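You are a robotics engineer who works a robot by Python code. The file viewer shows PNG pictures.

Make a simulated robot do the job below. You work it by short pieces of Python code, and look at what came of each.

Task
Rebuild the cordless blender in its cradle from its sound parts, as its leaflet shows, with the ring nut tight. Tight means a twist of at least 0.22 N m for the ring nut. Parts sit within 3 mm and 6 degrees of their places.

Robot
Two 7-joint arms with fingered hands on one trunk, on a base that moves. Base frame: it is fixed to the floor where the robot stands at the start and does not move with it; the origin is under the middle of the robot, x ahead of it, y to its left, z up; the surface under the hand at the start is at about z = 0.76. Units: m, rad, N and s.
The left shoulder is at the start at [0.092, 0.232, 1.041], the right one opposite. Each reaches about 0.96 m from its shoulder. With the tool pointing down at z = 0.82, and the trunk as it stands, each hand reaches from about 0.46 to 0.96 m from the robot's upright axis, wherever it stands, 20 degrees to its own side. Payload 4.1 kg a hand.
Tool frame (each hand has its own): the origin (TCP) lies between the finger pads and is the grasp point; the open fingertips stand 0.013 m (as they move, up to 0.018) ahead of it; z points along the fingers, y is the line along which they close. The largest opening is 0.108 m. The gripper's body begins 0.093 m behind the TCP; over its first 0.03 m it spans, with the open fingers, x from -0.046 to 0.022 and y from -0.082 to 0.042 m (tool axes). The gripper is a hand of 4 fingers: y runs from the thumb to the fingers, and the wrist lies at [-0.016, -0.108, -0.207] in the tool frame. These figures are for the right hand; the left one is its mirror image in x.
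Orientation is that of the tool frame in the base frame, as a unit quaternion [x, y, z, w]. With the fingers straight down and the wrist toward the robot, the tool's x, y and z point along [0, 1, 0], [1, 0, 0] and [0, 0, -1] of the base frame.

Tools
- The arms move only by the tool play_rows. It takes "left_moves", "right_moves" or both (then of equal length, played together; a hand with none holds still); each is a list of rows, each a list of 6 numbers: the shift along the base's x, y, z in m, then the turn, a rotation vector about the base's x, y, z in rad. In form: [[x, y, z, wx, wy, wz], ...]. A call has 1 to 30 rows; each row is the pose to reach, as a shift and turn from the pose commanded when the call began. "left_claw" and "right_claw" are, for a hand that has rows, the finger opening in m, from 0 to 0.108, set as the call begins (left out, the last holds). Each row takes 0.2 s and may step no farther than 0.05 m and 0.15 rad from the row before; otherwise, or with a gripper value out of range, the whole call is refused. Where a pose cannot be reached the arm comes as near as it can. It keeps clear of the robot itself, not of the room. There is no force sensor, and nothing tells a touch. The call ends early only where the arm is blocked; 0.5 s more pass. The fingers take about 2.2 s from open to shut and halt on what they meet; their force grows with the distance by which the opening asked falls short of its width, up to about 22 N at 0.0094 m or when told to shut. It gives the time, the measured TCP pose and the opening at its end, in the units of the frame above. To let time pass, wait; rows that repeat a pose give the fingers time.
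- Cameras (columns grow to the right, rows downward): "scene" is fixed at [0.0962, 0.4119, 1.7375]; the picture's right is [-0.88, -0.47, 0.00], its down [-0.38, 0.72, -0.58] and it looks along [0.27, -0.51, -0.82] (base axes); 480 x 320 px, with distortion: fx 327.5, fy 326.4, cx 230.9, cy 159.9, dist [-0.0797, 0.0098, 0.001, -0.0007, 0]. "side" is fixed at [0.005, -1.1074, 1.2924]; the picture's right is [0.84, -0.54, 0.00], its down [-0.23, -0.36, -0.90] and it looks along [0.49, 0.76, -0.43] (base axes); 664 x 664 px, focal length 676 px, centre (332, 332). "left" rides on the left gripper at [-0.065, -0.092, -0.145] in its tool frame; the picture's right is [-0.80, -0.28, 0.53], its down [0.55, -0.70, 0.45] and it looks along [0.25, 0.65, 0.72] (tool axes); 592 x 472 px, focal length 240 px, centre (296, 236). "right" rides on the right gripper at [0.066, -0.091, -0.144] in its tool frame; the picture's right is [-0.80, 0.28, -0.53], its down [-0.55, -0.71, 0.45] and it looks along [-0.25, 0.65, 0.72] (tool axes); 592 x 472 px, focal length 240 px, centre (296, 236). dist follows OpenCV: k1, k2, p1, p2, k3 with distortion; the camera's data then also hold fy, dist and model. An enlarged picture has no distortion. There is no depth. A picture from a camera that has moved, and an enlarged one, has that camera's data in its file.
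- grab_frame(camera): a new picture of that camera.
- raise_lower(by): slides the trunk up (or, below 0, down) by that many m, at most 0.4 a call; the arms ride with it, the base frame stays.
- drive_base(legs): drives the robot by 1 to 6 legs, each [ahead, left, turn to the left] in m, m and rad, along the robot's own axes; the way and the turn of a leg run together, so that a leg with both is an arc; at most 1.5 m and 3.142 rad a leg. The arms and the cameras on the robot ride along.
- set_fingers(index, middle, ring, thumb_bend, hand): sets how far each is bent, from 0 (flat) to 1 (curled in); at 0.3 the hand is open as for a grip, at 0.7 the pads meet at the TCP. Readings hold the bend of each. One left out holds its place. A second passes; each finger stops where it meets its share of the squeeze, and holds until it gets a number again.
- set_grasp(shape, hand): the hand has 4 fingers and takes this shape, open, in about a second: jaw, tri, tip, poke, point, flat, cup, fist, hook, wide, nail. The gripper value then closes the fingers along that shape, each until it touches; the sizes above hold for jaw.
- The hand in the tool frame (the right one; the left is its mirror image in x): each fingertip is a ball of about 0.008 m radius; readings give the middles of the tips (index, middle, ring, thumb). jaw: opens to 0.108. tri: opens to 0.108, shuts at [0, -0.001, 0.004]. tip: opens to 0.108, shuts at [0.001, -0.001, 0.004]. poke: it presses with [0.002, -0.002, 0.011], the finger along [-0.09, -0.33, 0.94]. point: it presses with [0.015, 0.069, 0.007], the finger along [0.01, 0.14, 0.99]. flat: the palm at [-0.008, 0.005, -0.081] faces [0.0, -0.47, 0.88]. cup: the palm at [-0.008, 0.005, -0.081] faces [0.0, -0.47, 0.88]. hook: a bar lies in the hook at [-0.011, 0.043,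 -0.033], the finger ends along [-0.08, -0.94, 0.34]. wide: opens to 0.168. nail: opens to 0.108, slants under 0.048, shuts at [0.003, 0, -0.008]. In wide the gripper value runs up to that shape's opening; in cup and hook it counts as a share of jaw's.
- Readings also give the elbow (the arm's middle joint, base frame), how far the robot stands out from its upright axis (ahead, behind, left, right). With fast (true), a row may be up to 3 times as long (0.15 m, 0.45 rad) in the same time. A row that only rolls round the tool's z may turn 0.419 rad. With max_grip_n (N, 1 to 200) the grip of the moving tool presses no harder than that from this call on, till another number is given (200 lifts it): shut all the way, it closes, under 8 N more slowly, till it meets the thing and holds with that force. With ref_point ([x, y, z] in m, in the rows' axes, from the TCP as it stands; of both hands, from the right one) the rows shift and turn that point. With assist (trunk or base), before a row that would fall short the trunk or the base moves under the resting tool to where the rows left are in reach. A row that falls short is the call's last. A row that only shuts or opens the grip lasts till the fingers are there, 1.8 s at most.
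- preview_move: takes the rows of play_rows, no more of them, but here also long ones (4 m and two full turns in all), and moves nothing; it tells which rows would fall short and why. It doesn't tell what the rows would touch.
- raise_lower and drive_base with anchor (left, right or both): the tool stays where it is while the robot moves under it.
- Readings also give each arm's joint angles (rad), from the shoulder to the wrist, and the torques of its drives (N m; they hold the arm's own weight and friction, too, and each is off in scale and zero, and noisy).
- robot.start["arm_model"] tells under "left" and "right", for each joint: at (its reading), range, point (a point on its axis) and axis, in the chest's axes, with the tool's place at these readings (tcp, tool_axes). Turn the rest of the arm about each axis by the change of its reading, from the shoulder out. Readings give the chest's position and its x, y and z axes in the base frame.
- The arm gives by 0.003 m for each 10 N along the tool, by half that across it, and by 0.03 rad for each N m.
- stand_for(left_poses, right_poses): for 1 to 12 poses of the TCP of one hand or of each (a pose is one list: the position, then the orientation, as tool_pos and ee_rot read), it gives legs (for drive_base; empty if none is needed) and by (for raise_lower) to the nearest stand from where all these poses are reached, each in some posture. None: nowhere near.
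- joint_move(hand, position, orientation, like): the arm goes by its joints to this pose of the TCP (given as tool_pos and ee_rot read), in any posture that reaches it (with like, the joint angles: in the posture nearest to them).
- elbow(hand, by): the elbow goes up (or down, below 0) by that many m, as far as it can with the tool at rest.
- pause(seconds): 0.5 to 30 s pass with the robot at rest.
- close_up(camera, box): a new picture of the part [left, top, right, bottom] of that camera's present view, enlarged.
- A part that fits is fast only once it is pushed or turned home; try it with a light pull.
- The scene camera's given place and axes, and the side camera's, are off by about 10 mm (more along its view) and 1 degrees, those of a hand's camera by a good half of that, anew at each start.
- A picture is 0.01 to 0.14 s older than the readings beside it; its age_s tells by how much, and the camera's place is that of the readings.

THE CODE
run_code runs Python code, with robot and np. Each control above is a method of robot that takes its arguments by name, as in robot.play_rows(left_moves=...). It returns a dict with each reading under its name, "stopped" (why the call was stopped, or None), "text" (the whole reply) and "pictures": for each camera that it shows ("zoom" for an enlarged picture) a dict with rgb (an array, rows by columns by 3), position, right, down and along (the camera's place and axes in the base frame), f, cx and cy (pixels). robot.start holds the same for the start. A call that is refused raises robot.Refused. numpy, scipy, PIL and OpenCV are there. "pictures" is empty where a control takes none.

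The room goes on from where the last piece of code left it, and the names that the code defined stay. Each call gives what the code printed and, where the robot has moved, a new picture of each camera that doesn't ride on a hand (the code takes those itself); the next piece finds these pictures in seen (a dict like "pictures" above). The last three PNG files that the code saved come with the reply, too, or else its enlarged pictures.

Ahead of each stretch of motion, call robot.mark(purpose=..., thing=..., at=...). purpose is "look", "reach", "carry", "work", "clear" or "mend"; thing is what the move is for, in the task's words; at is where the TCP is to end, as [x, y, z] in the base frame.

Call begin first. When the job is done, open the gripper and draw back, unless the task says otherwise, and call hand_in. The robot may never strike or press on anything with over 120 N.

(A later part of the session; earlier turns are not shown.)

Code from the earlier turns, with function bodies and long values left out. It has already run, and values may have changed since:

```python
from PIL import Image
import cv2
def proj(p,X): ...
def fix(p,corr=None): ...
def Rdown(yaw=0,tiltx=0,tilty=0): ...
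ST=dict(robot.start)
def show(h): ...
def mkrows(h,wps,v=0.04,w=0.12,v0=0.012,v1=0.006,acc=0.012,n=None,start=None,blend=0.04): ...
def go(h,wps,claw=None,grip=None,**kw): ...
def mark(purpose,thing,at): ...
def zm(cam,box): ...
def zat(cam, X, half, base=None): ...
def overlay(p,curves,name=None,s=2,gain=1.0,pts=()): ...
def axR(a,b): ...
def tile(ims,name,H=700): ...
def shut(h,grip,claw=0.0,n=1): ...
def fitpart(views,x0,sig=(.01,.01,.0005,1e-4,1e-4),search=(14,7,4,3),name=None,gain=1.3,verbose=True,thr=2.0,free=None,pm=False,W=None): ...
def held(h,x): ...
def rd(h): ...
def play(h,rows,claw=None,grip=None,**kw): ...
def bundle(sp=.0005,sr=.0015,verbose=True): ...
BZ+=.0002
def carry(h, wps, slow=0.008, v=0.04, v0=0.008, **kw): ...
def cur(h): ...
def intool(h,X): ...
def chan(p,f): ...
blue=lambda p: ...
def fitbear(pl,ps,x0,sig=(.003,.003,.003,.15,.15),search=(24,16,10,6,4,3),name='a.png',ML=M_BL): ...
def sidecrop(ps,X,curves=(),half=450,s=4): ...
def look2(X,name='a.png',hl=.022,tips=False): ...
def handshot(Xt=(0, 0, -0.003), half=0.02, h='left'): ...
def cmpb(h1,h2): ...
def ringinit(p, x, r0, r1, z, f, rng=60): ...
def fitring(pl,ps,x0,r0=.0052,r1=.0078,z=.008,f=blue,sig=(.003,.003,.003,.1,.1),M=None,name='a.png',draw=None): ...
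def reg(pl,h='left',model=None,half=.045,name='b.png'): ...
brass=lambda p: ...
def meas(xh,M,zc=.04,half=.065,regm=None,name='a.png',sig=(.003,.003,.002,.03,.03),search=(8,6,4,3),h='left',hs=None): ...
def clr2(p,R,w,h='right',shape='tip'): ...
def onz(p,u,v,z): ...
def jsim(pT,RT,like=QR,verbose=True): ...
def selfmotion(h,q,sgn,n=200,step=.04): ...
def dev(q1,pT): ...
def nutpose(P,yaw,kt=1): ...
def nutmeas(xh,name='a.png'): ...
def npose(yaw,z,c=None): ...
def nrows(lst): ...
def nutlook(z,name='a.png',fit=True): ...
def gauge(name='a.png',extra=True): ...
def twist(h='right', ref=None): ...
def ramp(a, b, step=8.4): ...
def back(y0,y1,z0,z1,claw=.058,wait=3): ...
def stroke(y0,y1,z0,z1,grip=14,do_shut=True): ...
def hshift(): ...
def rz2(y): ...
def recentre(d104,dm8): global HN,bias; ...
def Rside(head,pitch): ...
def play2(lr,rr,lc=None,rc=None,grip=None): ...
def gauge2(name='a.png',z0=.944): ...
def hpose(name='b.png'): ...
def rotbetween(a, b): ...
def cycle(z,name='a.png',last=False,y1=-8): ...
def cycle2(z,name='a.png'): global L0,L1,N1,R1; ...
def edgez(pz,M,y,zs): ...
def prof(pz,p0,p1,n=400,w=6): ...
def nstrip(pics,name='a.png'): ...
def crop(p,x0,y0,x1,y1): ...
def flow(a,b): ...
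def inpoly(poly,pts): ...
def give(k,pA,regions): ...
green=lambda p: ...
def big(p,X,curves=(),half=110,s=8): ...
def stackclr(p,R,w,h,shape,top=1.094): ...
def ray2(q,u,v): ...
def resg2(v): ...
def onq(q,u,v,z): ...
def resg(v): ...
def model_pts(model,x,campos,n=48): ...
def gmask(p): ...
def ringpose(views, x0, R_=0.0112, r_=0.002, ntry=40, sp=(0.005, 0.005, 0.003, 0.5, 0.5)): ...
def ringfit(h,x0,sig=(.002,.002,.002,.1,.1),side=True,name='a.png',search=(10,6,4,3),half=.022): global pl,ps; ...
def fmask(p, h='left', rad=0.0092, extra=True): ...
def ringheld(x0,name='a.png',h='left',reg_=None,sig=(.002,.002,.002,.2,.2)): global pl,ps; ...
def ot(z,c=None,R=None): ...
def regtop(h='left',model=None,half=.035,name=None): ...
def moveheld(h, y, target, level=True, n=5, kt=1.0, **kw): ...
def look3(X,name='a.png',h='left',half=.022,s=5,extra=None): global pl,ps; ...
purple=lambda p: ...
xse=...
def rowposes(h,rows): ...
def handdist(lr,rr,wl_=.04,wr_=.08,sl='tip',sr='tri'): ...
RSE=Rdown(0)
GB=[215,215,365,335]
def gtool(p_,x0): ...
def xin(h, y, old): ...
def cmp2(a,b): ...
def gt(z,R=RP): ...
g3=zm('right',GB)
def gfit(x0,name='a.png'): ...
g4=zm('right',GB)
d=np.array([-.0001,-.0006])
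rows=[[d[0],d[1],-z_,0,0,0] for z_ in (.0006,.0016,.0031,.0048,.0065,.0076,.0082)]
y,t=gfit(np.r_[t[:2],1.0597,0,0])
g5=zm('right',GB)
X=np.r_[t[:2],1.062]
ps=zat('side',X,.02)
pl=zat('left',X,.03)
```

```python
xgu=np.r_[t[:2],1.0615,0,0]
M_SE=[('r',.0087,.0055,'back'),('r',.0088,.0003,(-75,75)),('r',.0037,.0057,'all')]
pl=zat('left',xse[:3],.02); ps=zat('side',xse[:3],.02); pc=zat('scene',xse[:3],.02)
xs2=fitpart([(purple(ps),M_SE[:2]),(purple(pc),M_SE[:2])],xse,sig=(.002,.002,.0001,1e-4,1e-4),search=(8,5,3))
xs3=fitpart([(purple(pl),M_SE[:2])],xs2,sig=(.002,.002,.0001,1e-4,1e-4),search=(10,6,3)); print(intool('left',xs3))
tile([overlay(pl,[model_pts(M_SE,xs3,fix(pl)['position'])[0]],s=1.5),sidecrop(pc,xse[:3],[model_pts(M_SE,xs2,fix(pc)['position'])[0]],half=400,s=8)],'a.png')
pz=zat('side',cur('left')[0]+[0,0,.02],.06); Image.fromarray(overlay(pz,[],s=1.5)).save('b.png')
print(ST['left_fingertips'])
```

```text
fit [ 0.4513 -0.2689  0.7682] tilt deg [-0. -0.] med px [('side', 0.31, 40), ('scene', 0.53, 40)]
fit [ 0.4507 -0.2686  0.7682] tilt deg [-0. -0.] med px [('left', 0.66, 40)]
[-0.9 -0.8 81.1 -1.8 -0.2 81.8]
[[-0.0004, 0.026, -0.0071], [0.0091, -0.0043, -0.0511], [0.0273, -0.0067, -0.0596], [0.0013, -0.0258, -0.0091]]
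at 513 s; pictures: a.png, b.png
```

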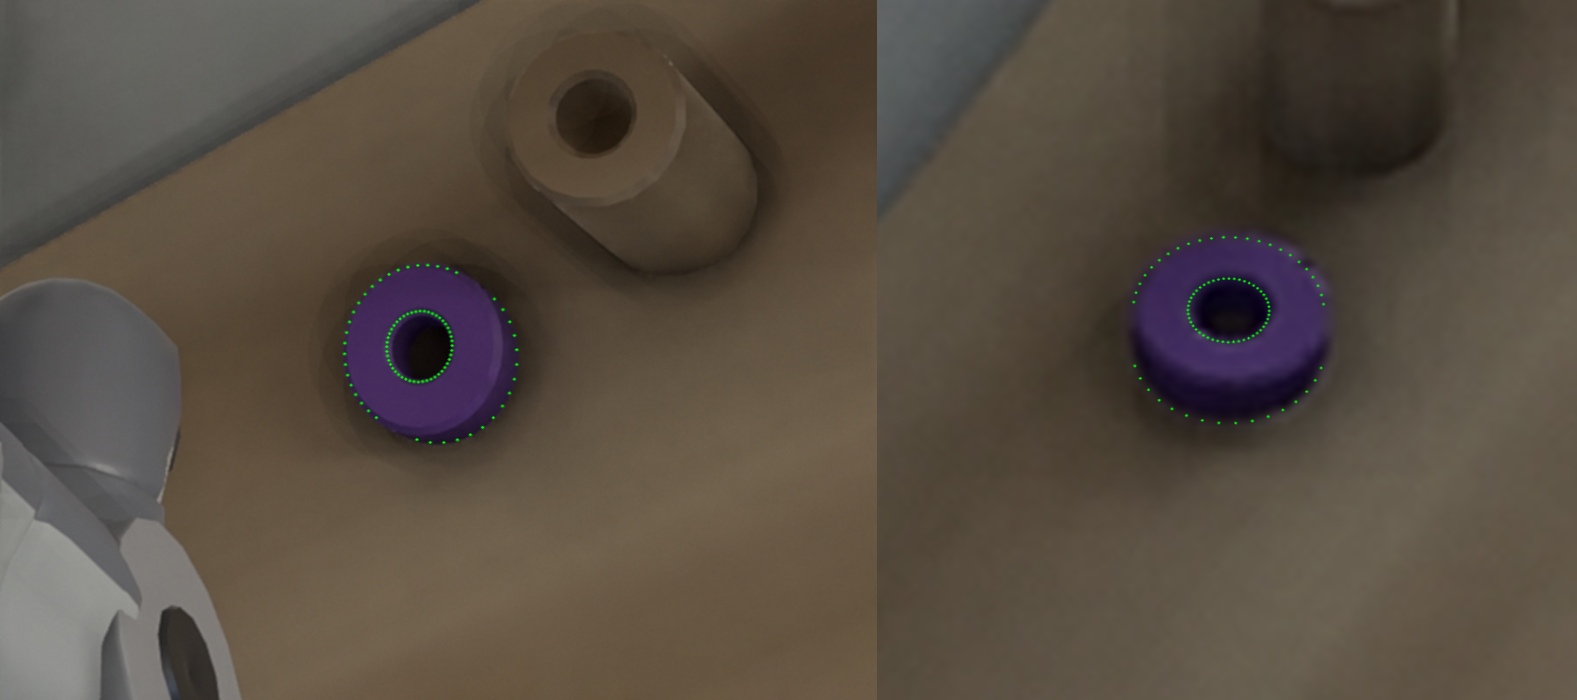

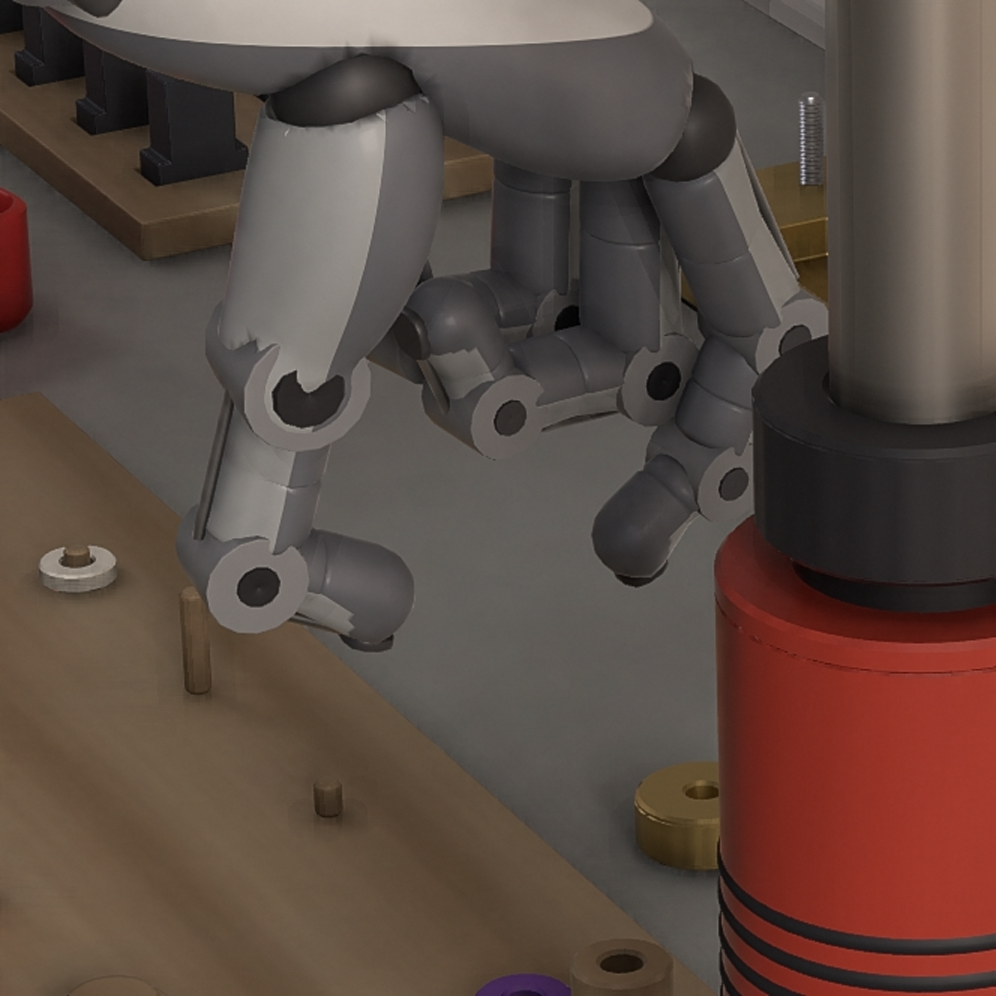

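```python
xse=np.r_[.4510,-.2687,BZ,0,0]; HS=np.array([-.002,-.001,0]); p0,R0=cur('right')
pSE=np.r_[xse[:2],.7692]-RSE@HS+[0,.0006,0]
st=(p0+[0,0,.0025],R0); wr=[(p0+[0,0,.05],R0),(np.array([.46,-.50,1.135]),Rdown(50)),(np.array([.492,-.572,1.125]),Rdown(38))]
r2=np.array(mkrows('right',wr,n=11,v0=.006,blend=.02,start=st)); r2[:,2]+=.0025
rr=[[0,0,.0015,0,0,0],[0,0,.0025,0,0,0],[0,0,.0025,0,0,0]]+r2.tolist()
lr=mkrows('left',[(pSE+[0,0,.010],RSE)],n=14,v=.01,v0=.003,v1=.0015,acc=.003)
STK=[(.039,.798),(.031,.931),(.0245,.958),(.0133,1.06),(.034,1.0895),(.003,1.095)]
print([stackclr(p,R,.085,'right','tri') for p,R in rowposes('right',rr)])
mark('reach','seal',pSE)
r=play2(lr,rr,.027,.085); show('left'); show('right')
y,t=gfit(xgu,name='b.png')
pl=zat('left',xse[:3],.02); xs3=fitpart([(purple(pl),M_SE[:2])],xse,sig=(.002,.002,.0001,1e-4,1e-4),search=(10,6,3)); print(intool('left',xs3))
ps=zat('side',xse[:3],.02); pr=zat('right',[.428,-.44,1.078],.045)
tile([overlay(pl,[model_pts(M_SE,xs3,fix(pl)['position'])[0]],s=1.5),sidecrop(ps,xse[:3]+[0,0,.008],half=600,s=4),pr['rgb']],'a.png')
```

```text
[7, 7, 7, 7, 8, 22, 28, 34, 44, 57, 71, 83, 92, 98]
  left read-cmd mm [-1.   0.4  0.4] mrad [ 1.8  2.5 -5.2] w 0.0274 [-0.0032, 0.0213, -0.0076] [0.0003, -0.0216, -0.0089]
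  right read-cmd mm [0.9 0.2 0.5] mrad [5.3 1.8 0.8] w 0.0843 [0.0088, 0.0502, 0.004] [-0.0051, -0.0496, 0.0018]
left t 516.3 [ 0.452  -0.2661  0.7792] ypr [ 0. -0.  0.] w 0.0274 nail q [ 1.    0.47 -1.24  1.84  0.43 -1.55  1.48] elb [0.2322, 0.0742, 0.9491]
right t 516.3 [ 0.492 -0.572  1.125] ypr [38.  0.  0.] w 0.0843 tri q [ 1.68  1.41 -1.31  1.75  1.88 -1.07  0.07] elb [0.1073, -0.7937, 1.273]
fit [ 0.4277 -0.4397  1.0655] tilt deg [ 0. -0.] med px [('side', 0.56, 48), ('scene', 0.5, 47)]
fit [ 0.4282 -0.4395  1.0607] tilt deg [0.32 0.9 ] med px [('side', 0.84, 86), ('scene', 1.09, 41)]
guard - tube [ 0.46  0.14 -4.79]
fit [ 0.4512 -0.2699  0.7682] tilt deg [-0. -0.] med px [('left', 0.54, 38)]
[-4.  -0.3 10.3 -3.8 -0.8 11. ]
at 516 s; pictures: scene, side, b.png, a.png
```

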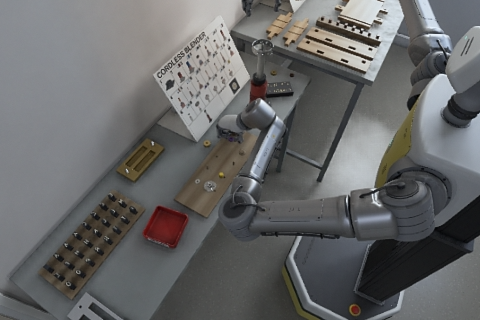

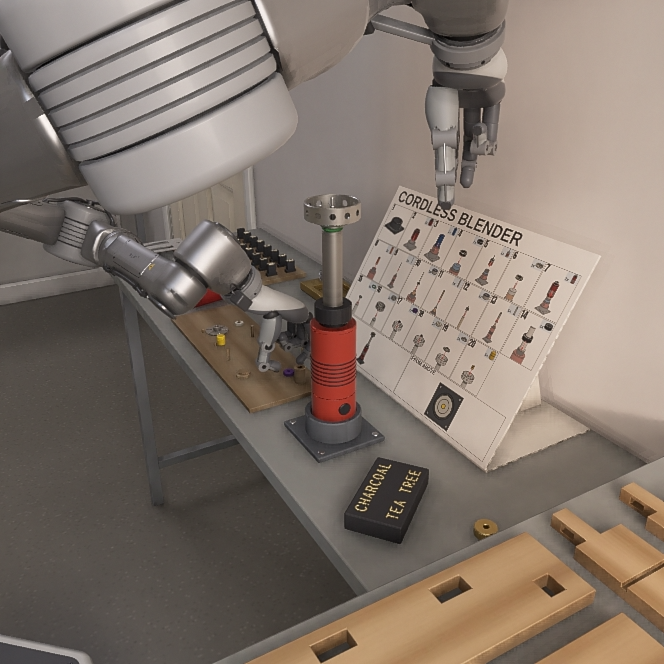

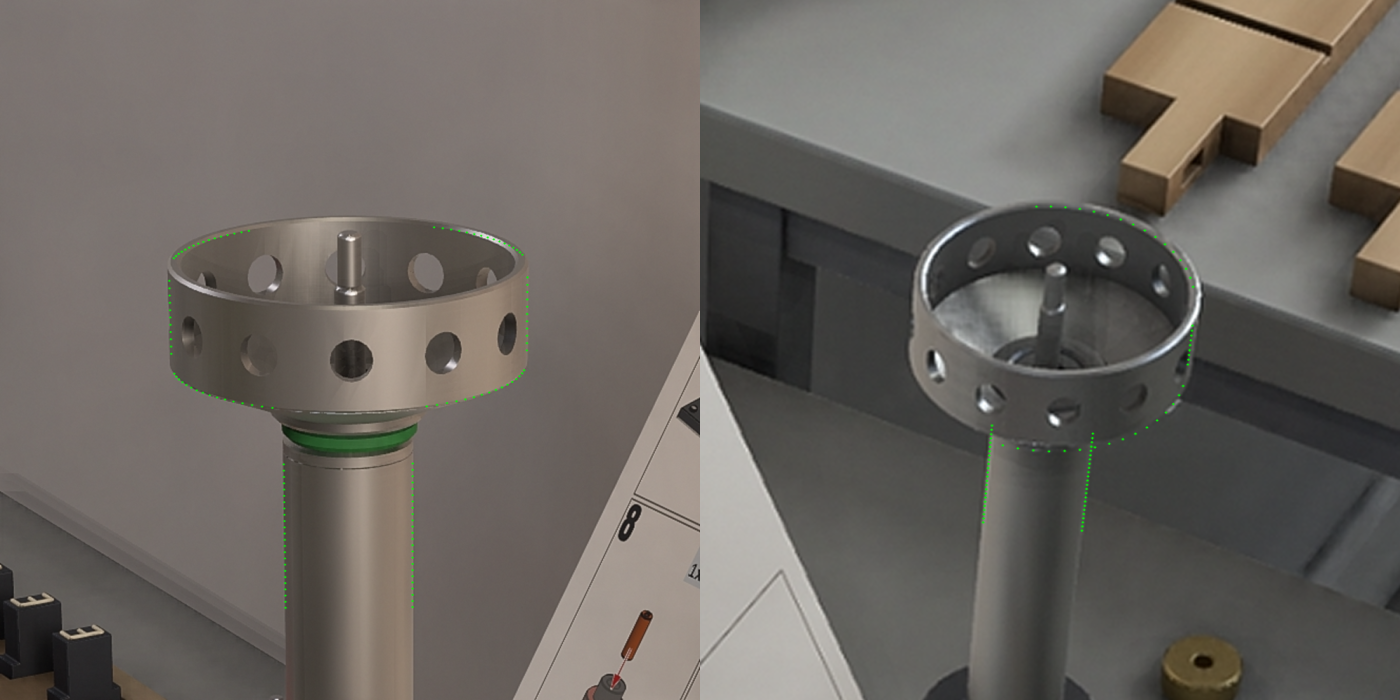

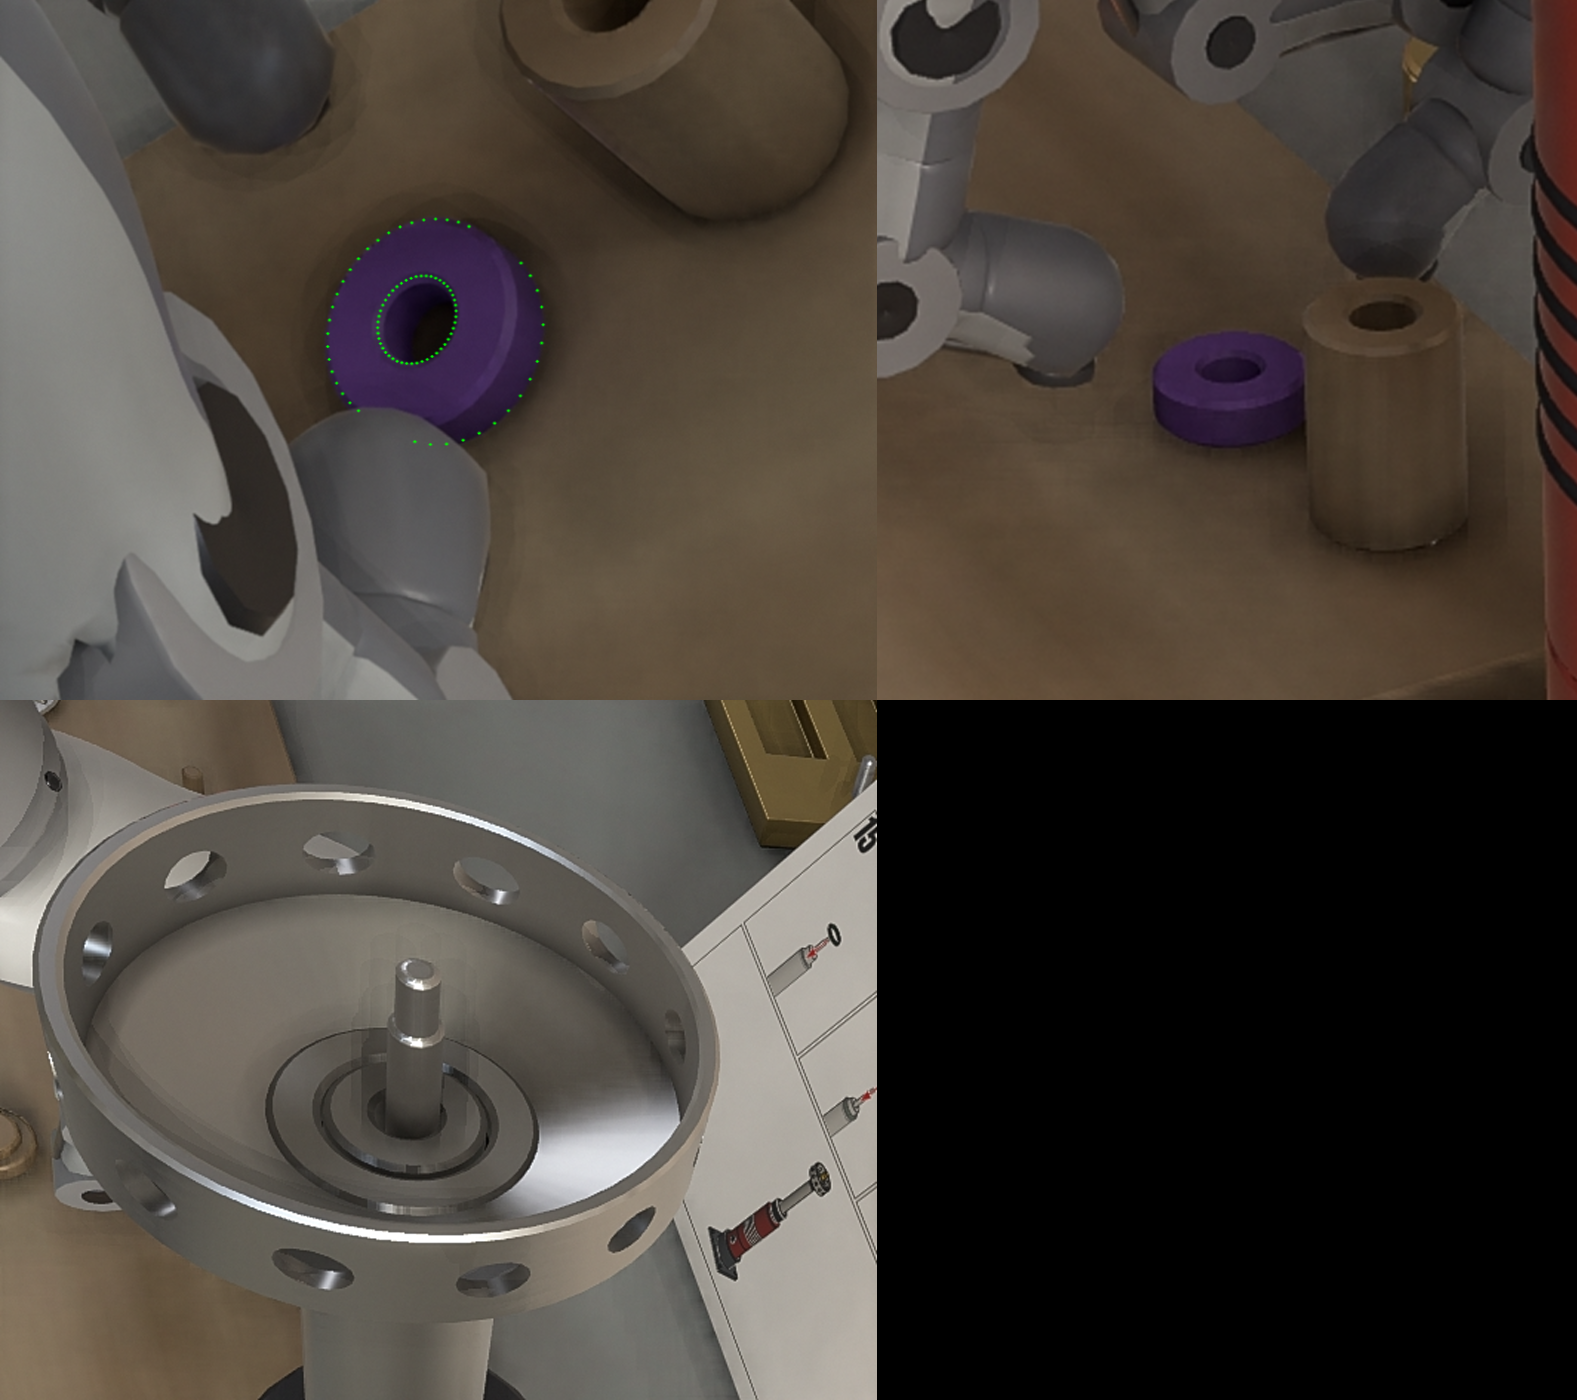

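```python
xgu=np.r_[.4279,-.4397,1.0615,0,0]
p0,R0=cur('left'); tl=p0+R0@[-.0016,.0007,0]; tl[2]=.7691
r=go('left',[(tl,R0)],n=6,v0=.002,v1=.001,v=.003)
pl=zat('left',xse[:3],.02); xs3=fitpart([(purple(pl),M_SE[:2])],xse,sig=(.002,.002,.0001,1e-4,1e-4),search=(10,6,3)); print(intool('left',xs3),r['left_fingertips'])
ps=zat('side',xse[:3],.02)
tile([overlay(pl,[model_pts(M_SE,xs3,fix(pl)['position'])[0]],s=1.5),sidecrop(ps,xse[:3]+[0,0,.008],half=600,s=4)],'a.png')
```

```text
read-cmd mm [ 0.2 -0.1  1.7] mrad [ 1.8  2.5 -3.7]
left t 517.9 [ 0.4527 -0.2677  0.7691] ypr [ 0. -0.  0.] w 0.0271 nail q [ 1.    0.47 -1.25  1.83  0.43 -1.53  1.49] elb [0.2329, 0.0703, 0.9502]
fit [ 0.4532 -0.2701  0.7682] tilt deg [-0. -0.] med px [('left', 0.55, 37)]
[-2.1 -0.2  1.5 -2.4  0.5  0.9] [[-0.0032, 0.0213, -0.0076], [0.0091, -0.0043, -0.0511], [0.0264, -0.0065, -0.0584], [0.0003, -0.0216, -0.0089]]
at 518 s; pictures: scene, side, a.png
```

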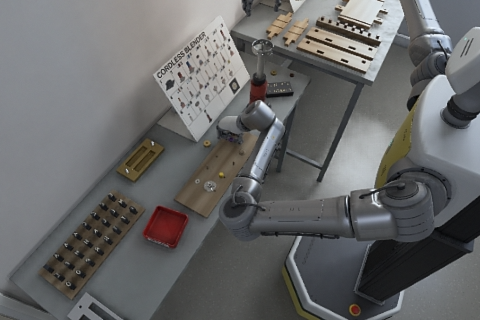

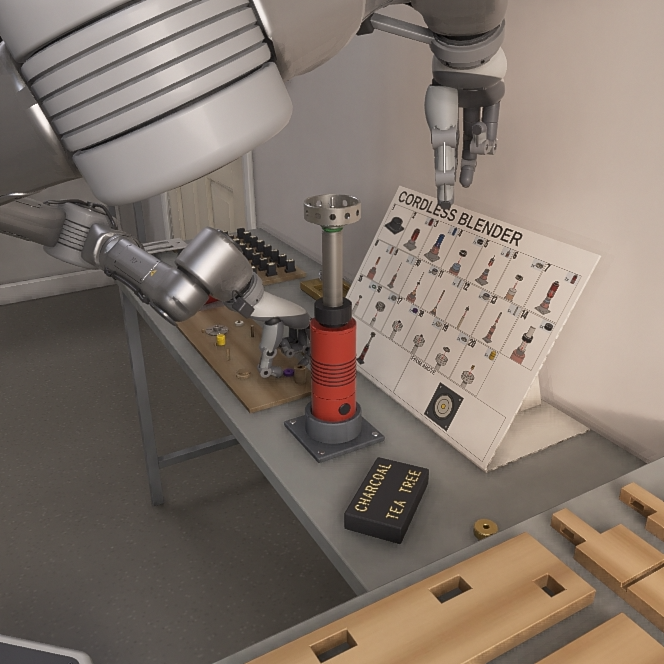

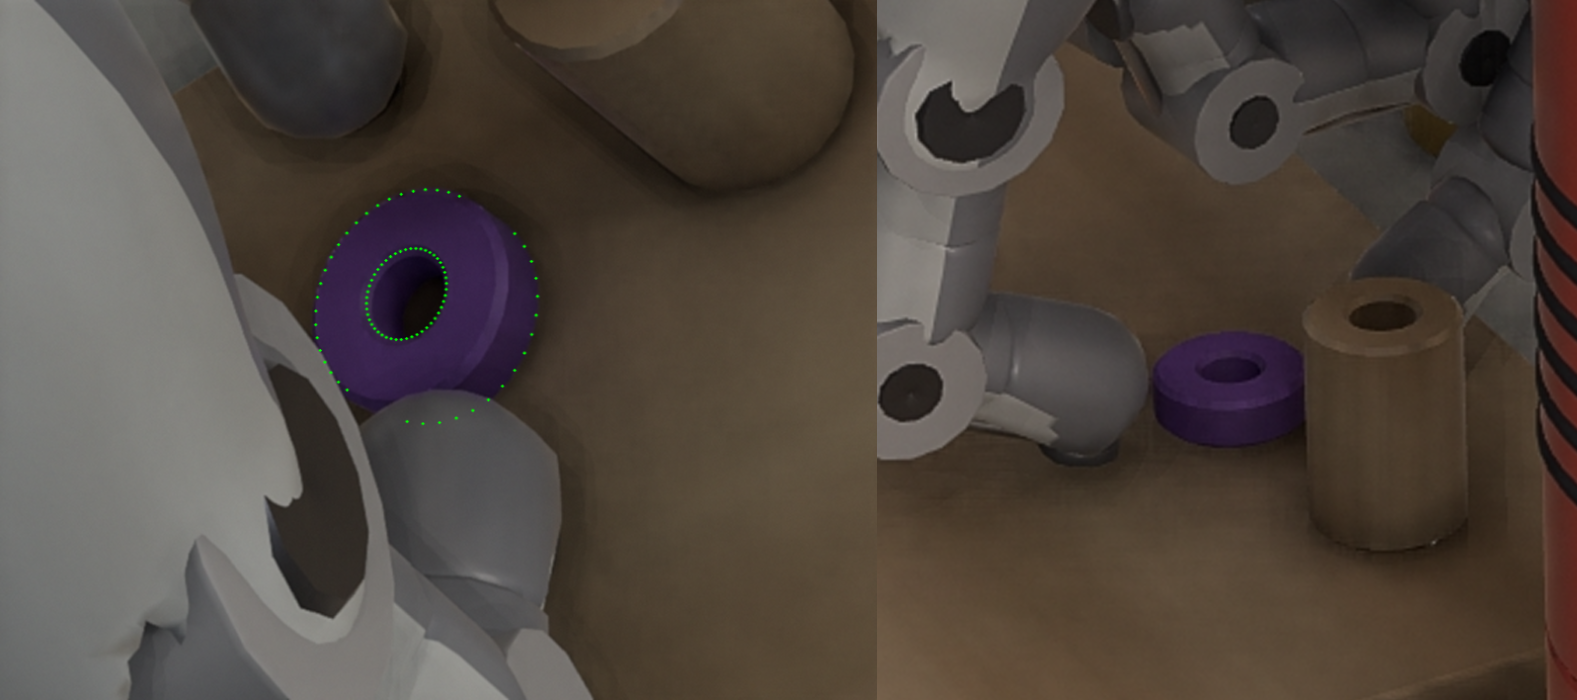

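```python
SB=[262,240,362,320]
r=shut('left',5); s0=zm('left',SB); ps0=zat('side',xse[:3],.02); T0=rd('left')
mark('carry','seal',[.4285,-.4397,1.084])
r=play('left',[[0,0,z_,0,0,0] for z_ in (.002,.007,.015,.023,.028,.03)]); print(r['left_width'],r['left_fingertips'])
s1=fmask(zm('left',SB)); x0=xin('left',xs3,T0); ps=zat('side',x0[:3],.02)
tile([s0['rgb'],s1['rgb'],sidecrop(ps0,xse[:3]+[0,0,.005],half=500,s=5),sidecrop(ps,x0[:3]+[0,0,.005],[model_pts(M_SE,x0,fix(ps)['position'])[0]],half=500,s=5)],'a.png')
```

```text
read-cmd mm [ 0.1 -0.3  1.8] mrad [ 1.8  2.5 -5.2]
left t 519.4 [ 0.4527 -0.2677  0.7691] ypr [ 0. -0.  0.] w 0.0118 nail q [ 1.    0.47 -1.25  1.83  0.43 -1.53  1.49] elb [0.2324, 0.0717, 0.9488]
[[-0.0028, 0.0141, -0.0078], [0.0093, -0.0039, -0.0573], [0.0263, -0.0073, -0.0648], [-0.0012, -0.0128, -0.009]] [0.72, 0.96, 0.98, 0.3]
  read-cmd mm [ 0.2 -0.4  1.3] mrad [ 1.8  2.5 -5.2]
0.0115 [[-0.0028, 0.0141, -0.0078], [0.009, -0.0028, -0.0617], [0.0266, -0.0054, -0.0683], [-0.0023, -0.0111, -0.0094]]
at 521 s; pictures: scene, side, a.png
```

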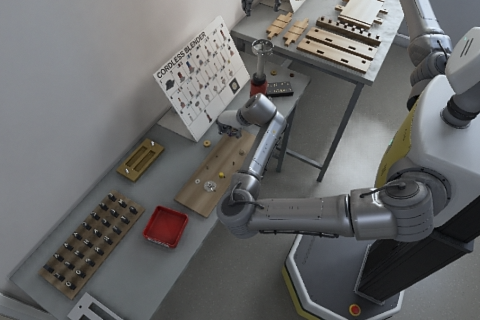

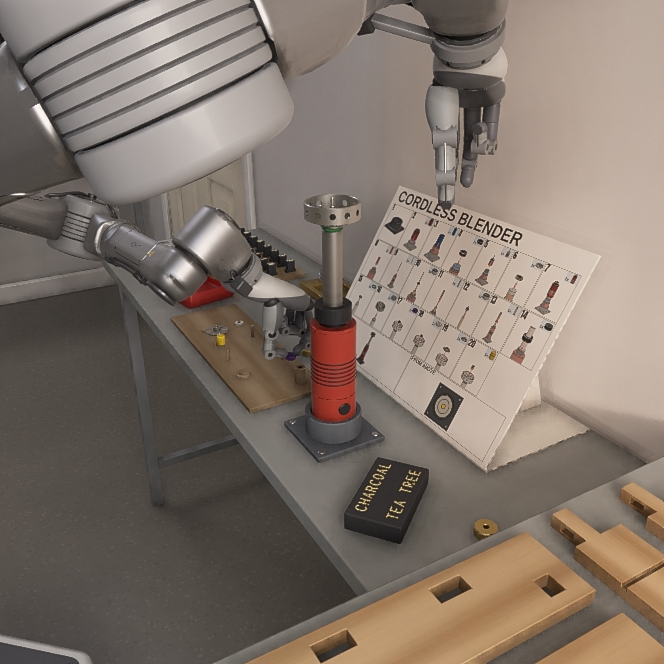

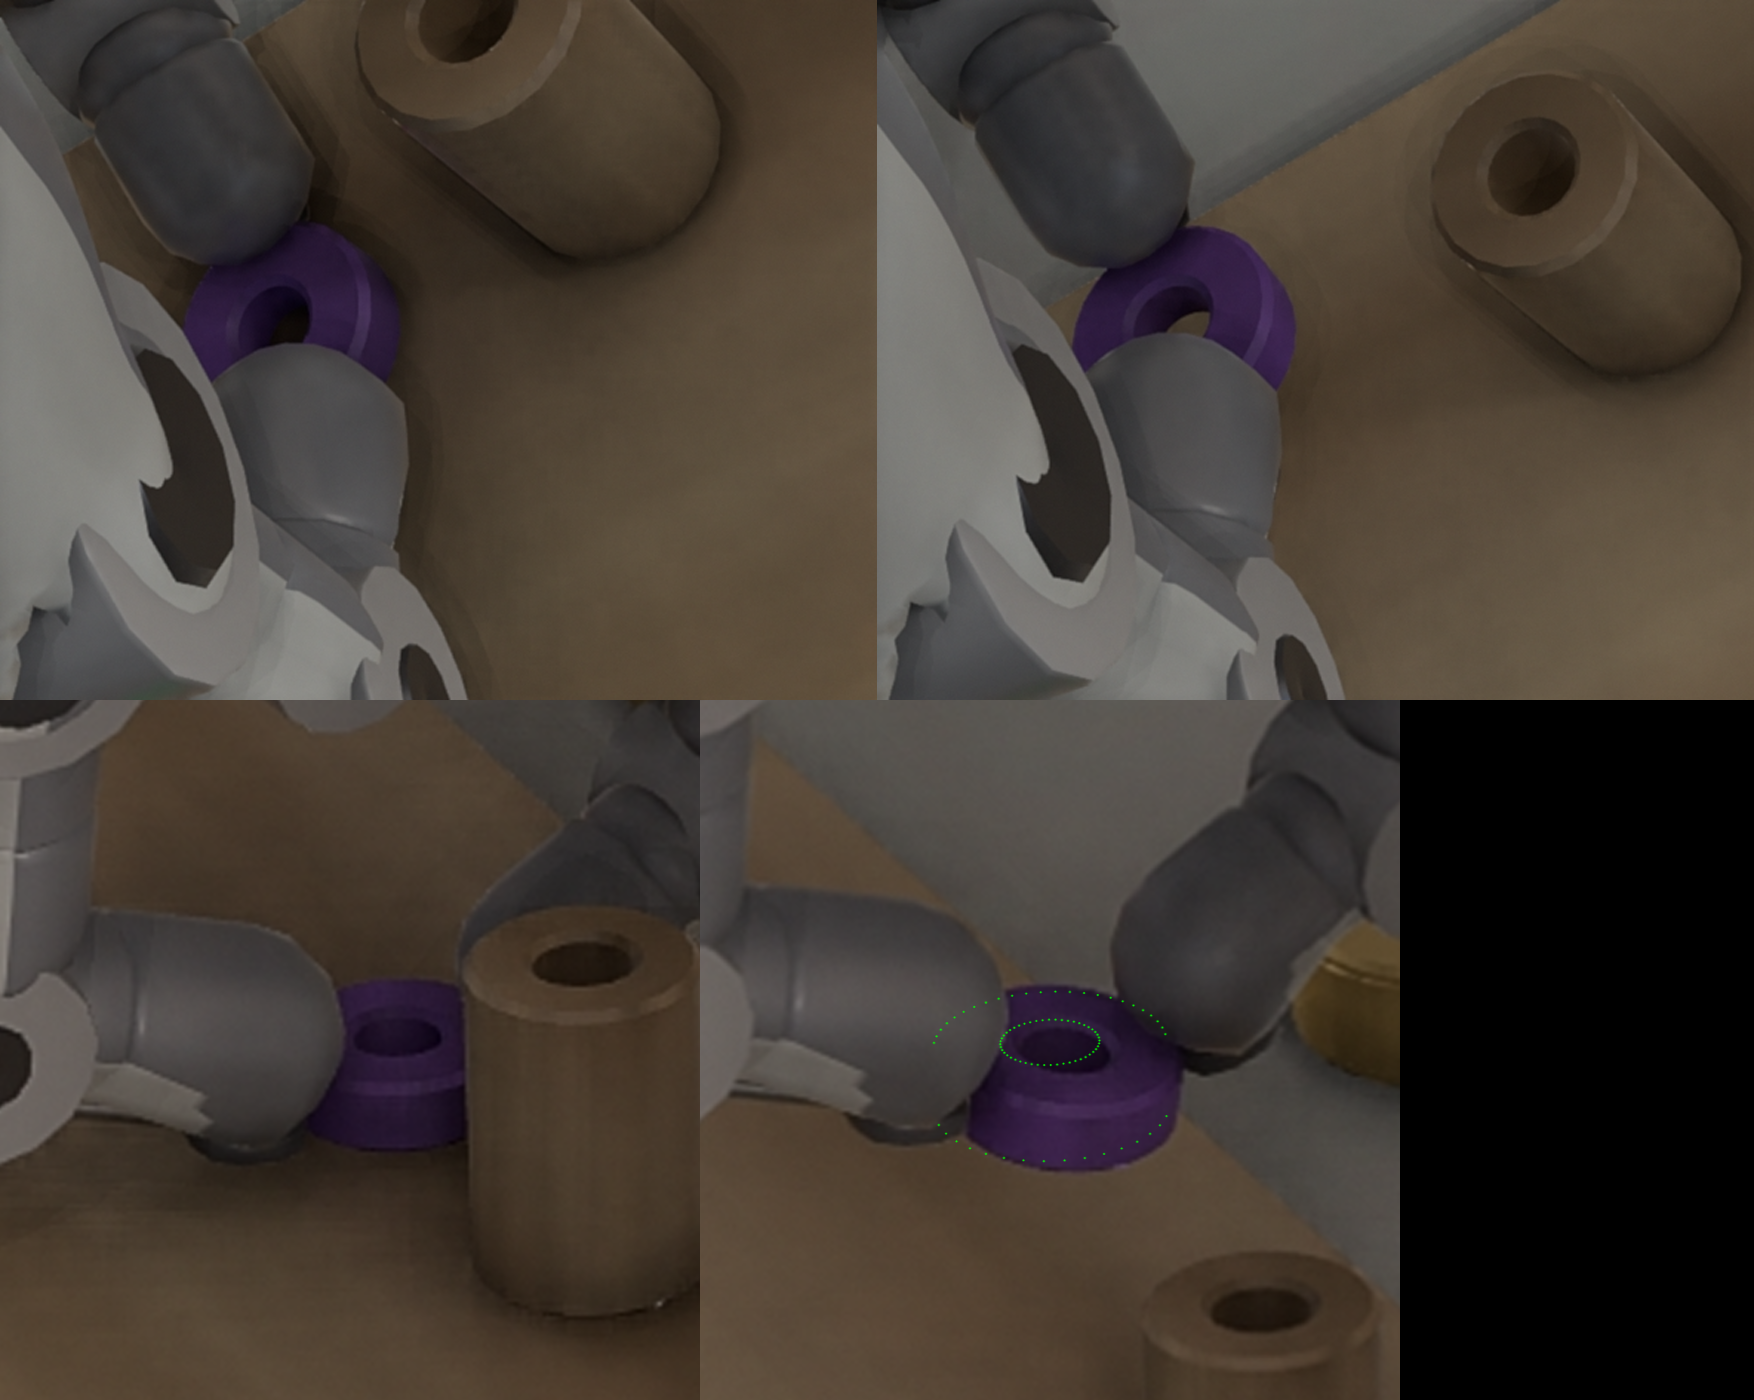

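```python
M_SE2=[('r',.0087,.0055,'back'),('r',.0088,.0003,(-80,80)),('c',.0088,.001,.005)]
M_SEH=[('r',.0039,.0058,'all')]
def sealfit(x0,views=('left','side'),regs={},name='a.png',sig=(.003,.003,.003,.2,.2),M=None,col=None,search=(14,8,5,3),half=.016):
    global PV
    M=M or M_SE2; col=col or purple; PV=[]
    for v in views:
        p_=zat(v,x0[:3]+[0,0,.003],half)
        if v in regs: p_['position']=np.array(p_['position'])+regs[v]
        PV.append(fmask(p_,rad=.0086,extra=False))
    y=fitpart([(col(p_),M) for p_ in PV],x0,sig=sig,search=search); print('in tool',intool('left',y),'axis in tool',np.round(np.degrees(axR(y[3],y[4])[:,2]@rd('left')[1])[:2],1))
    ims=[]
    for p_ in PV:
        im=overlay(p_,[model_pts(M+M_SEH,y,fix(p_)['position'])[0]],s=4,gain=1.4); mk=cv2.resize(p_['mask'],im.shape[1::-1])>0; im[mk]=im[mk]*.8
        q=fix(p_); u,v=(proj(q,y[:3]+[0,0,.003])*4).astype(int); hh=int(4*q['f']*.019/((y[:3]-q['position'])@q['along'])); hh=min(hh,im.shape[0]//2)
        u=np.clip(u,hh,im.shape[1]-hh); v=np.clip(v,hh,im.shape[0]-hh); ims.append(im[v-hh:v+hh,u-hh:u+hh])
    tile(ims,name); return y
y=sealfit(x0+[.001,-.0005,-.0005,.1,0],views=('left','side','right'))
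```

```text
fit [ 0.4543 -0.2683  0.7965] tilt deg [ 6.56 -8.88] med px [('left', 0.28, 26), ('side', 0.28, 25), ('right', None, 0)]
in tool [-0.   0.9  2.8 -0.6  1.6  2.6] axis in tool [-8.6  6.6]
at 521 s; pictures: a.png
```

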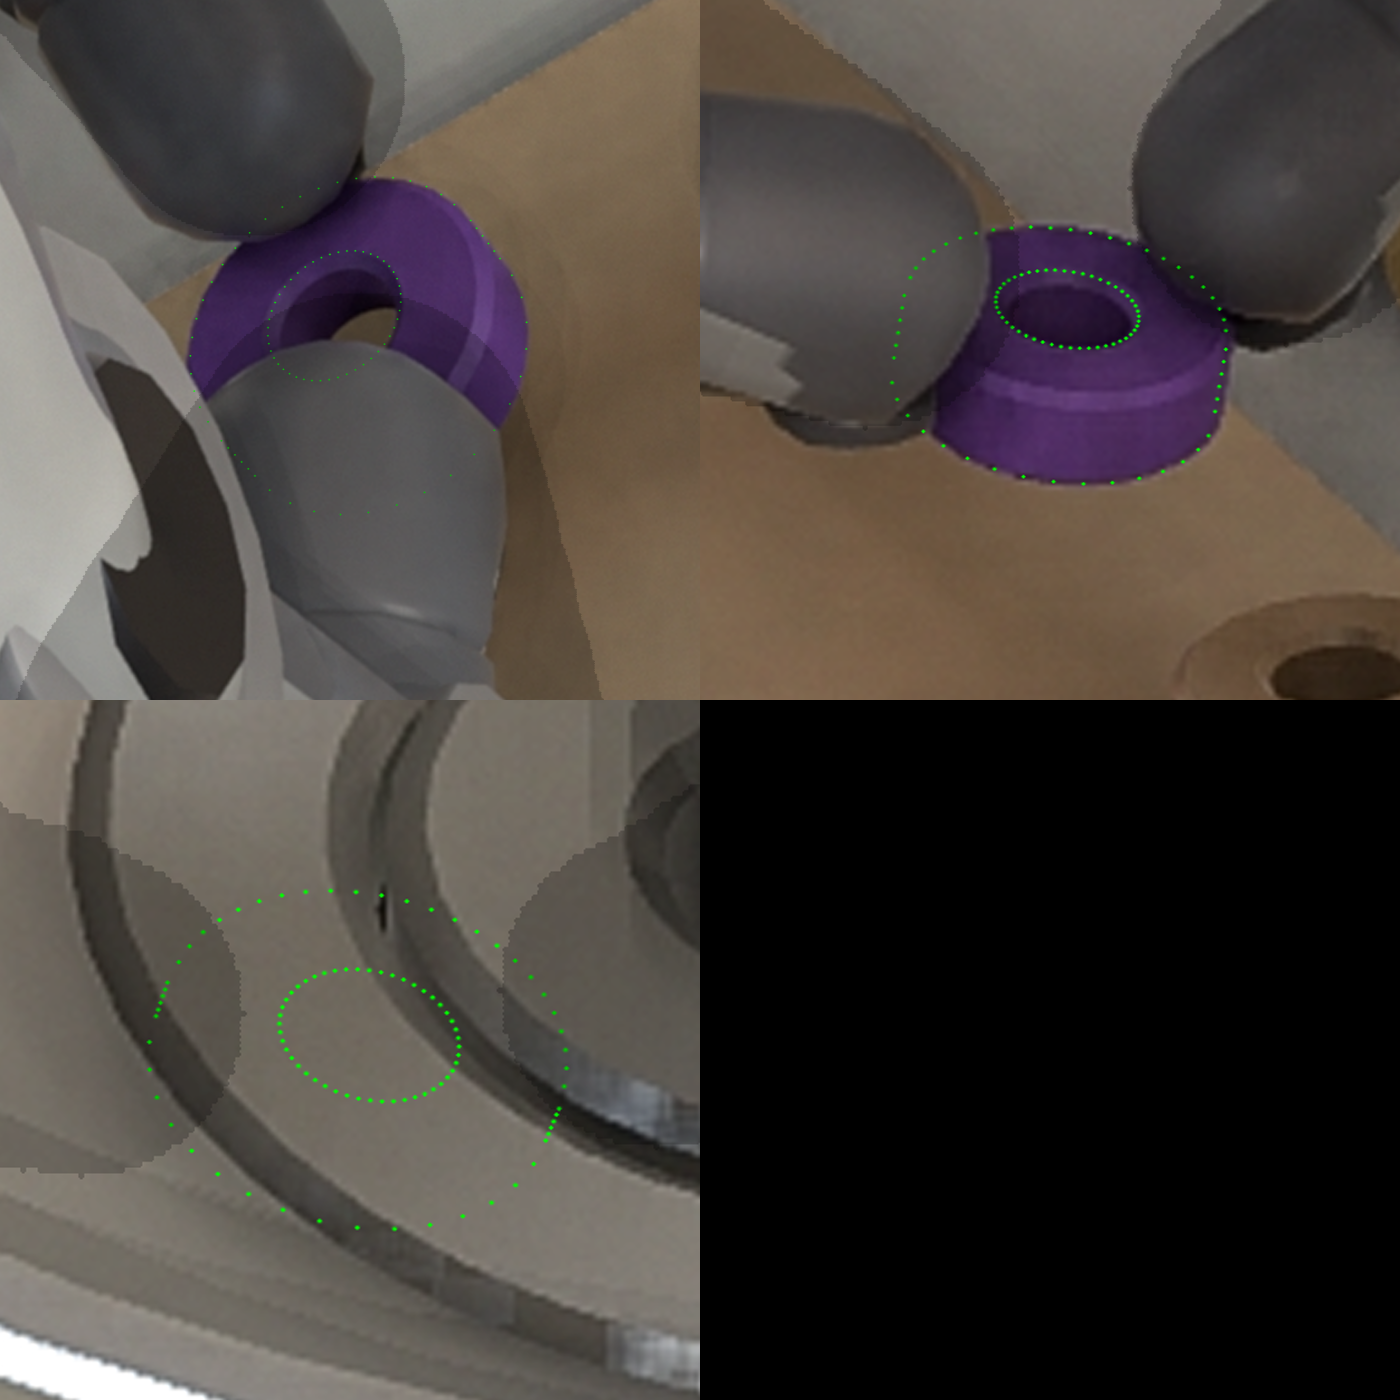

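```python
T1=rd('left'); p0,R0=cur('left')
r=go('left',[(p0+[0,0,.035],Rdown(-6))],n=5,v0=.004,v1=.004,v=.012); print(r['left_width'],r['left_fingertips'])
s2=zm('left',SB); y=sealfit(xin('left',y,T1),name='a.png',search=(8,5,3)); tile([cmp2(s1,s2),s2['rgb']],'b.png'); T2=rd('left')
```

```text
read-cmd mm [-0.1 -0.5  0.9] mrad [ 0.5 -1.7 -0.8]
left t 522.4 [ 0.4527 -0.2677  0.8341] ypr [-6.   -0.01 -0.01] w 0.0115 nail q [ 1.07  0.52 -1.18  1.92  0.54 -1.56  1.4 ] elb [0.247, 0.0817, 0.9852]
0.0115 [[-0.0028, 0.0141, -0.0078], [0.009, -0.0028, -0.0617], [0.0266, -0.0054, -0.0683], [-0.0023, -0.0111, -0.0094]]
fit [ 0.4544 -0.2705  0.832 ] tilt deg [ 3.26 -8.47] med px [('left', 0.24, 24), ('side', 0.35, 26)]
in tool [-1.9  1.5  1.9 -2.6  2.   2.1] axis in tool [-7.9  4.4]
at 522 s; pictures: scene, side, a.png, b.png
```

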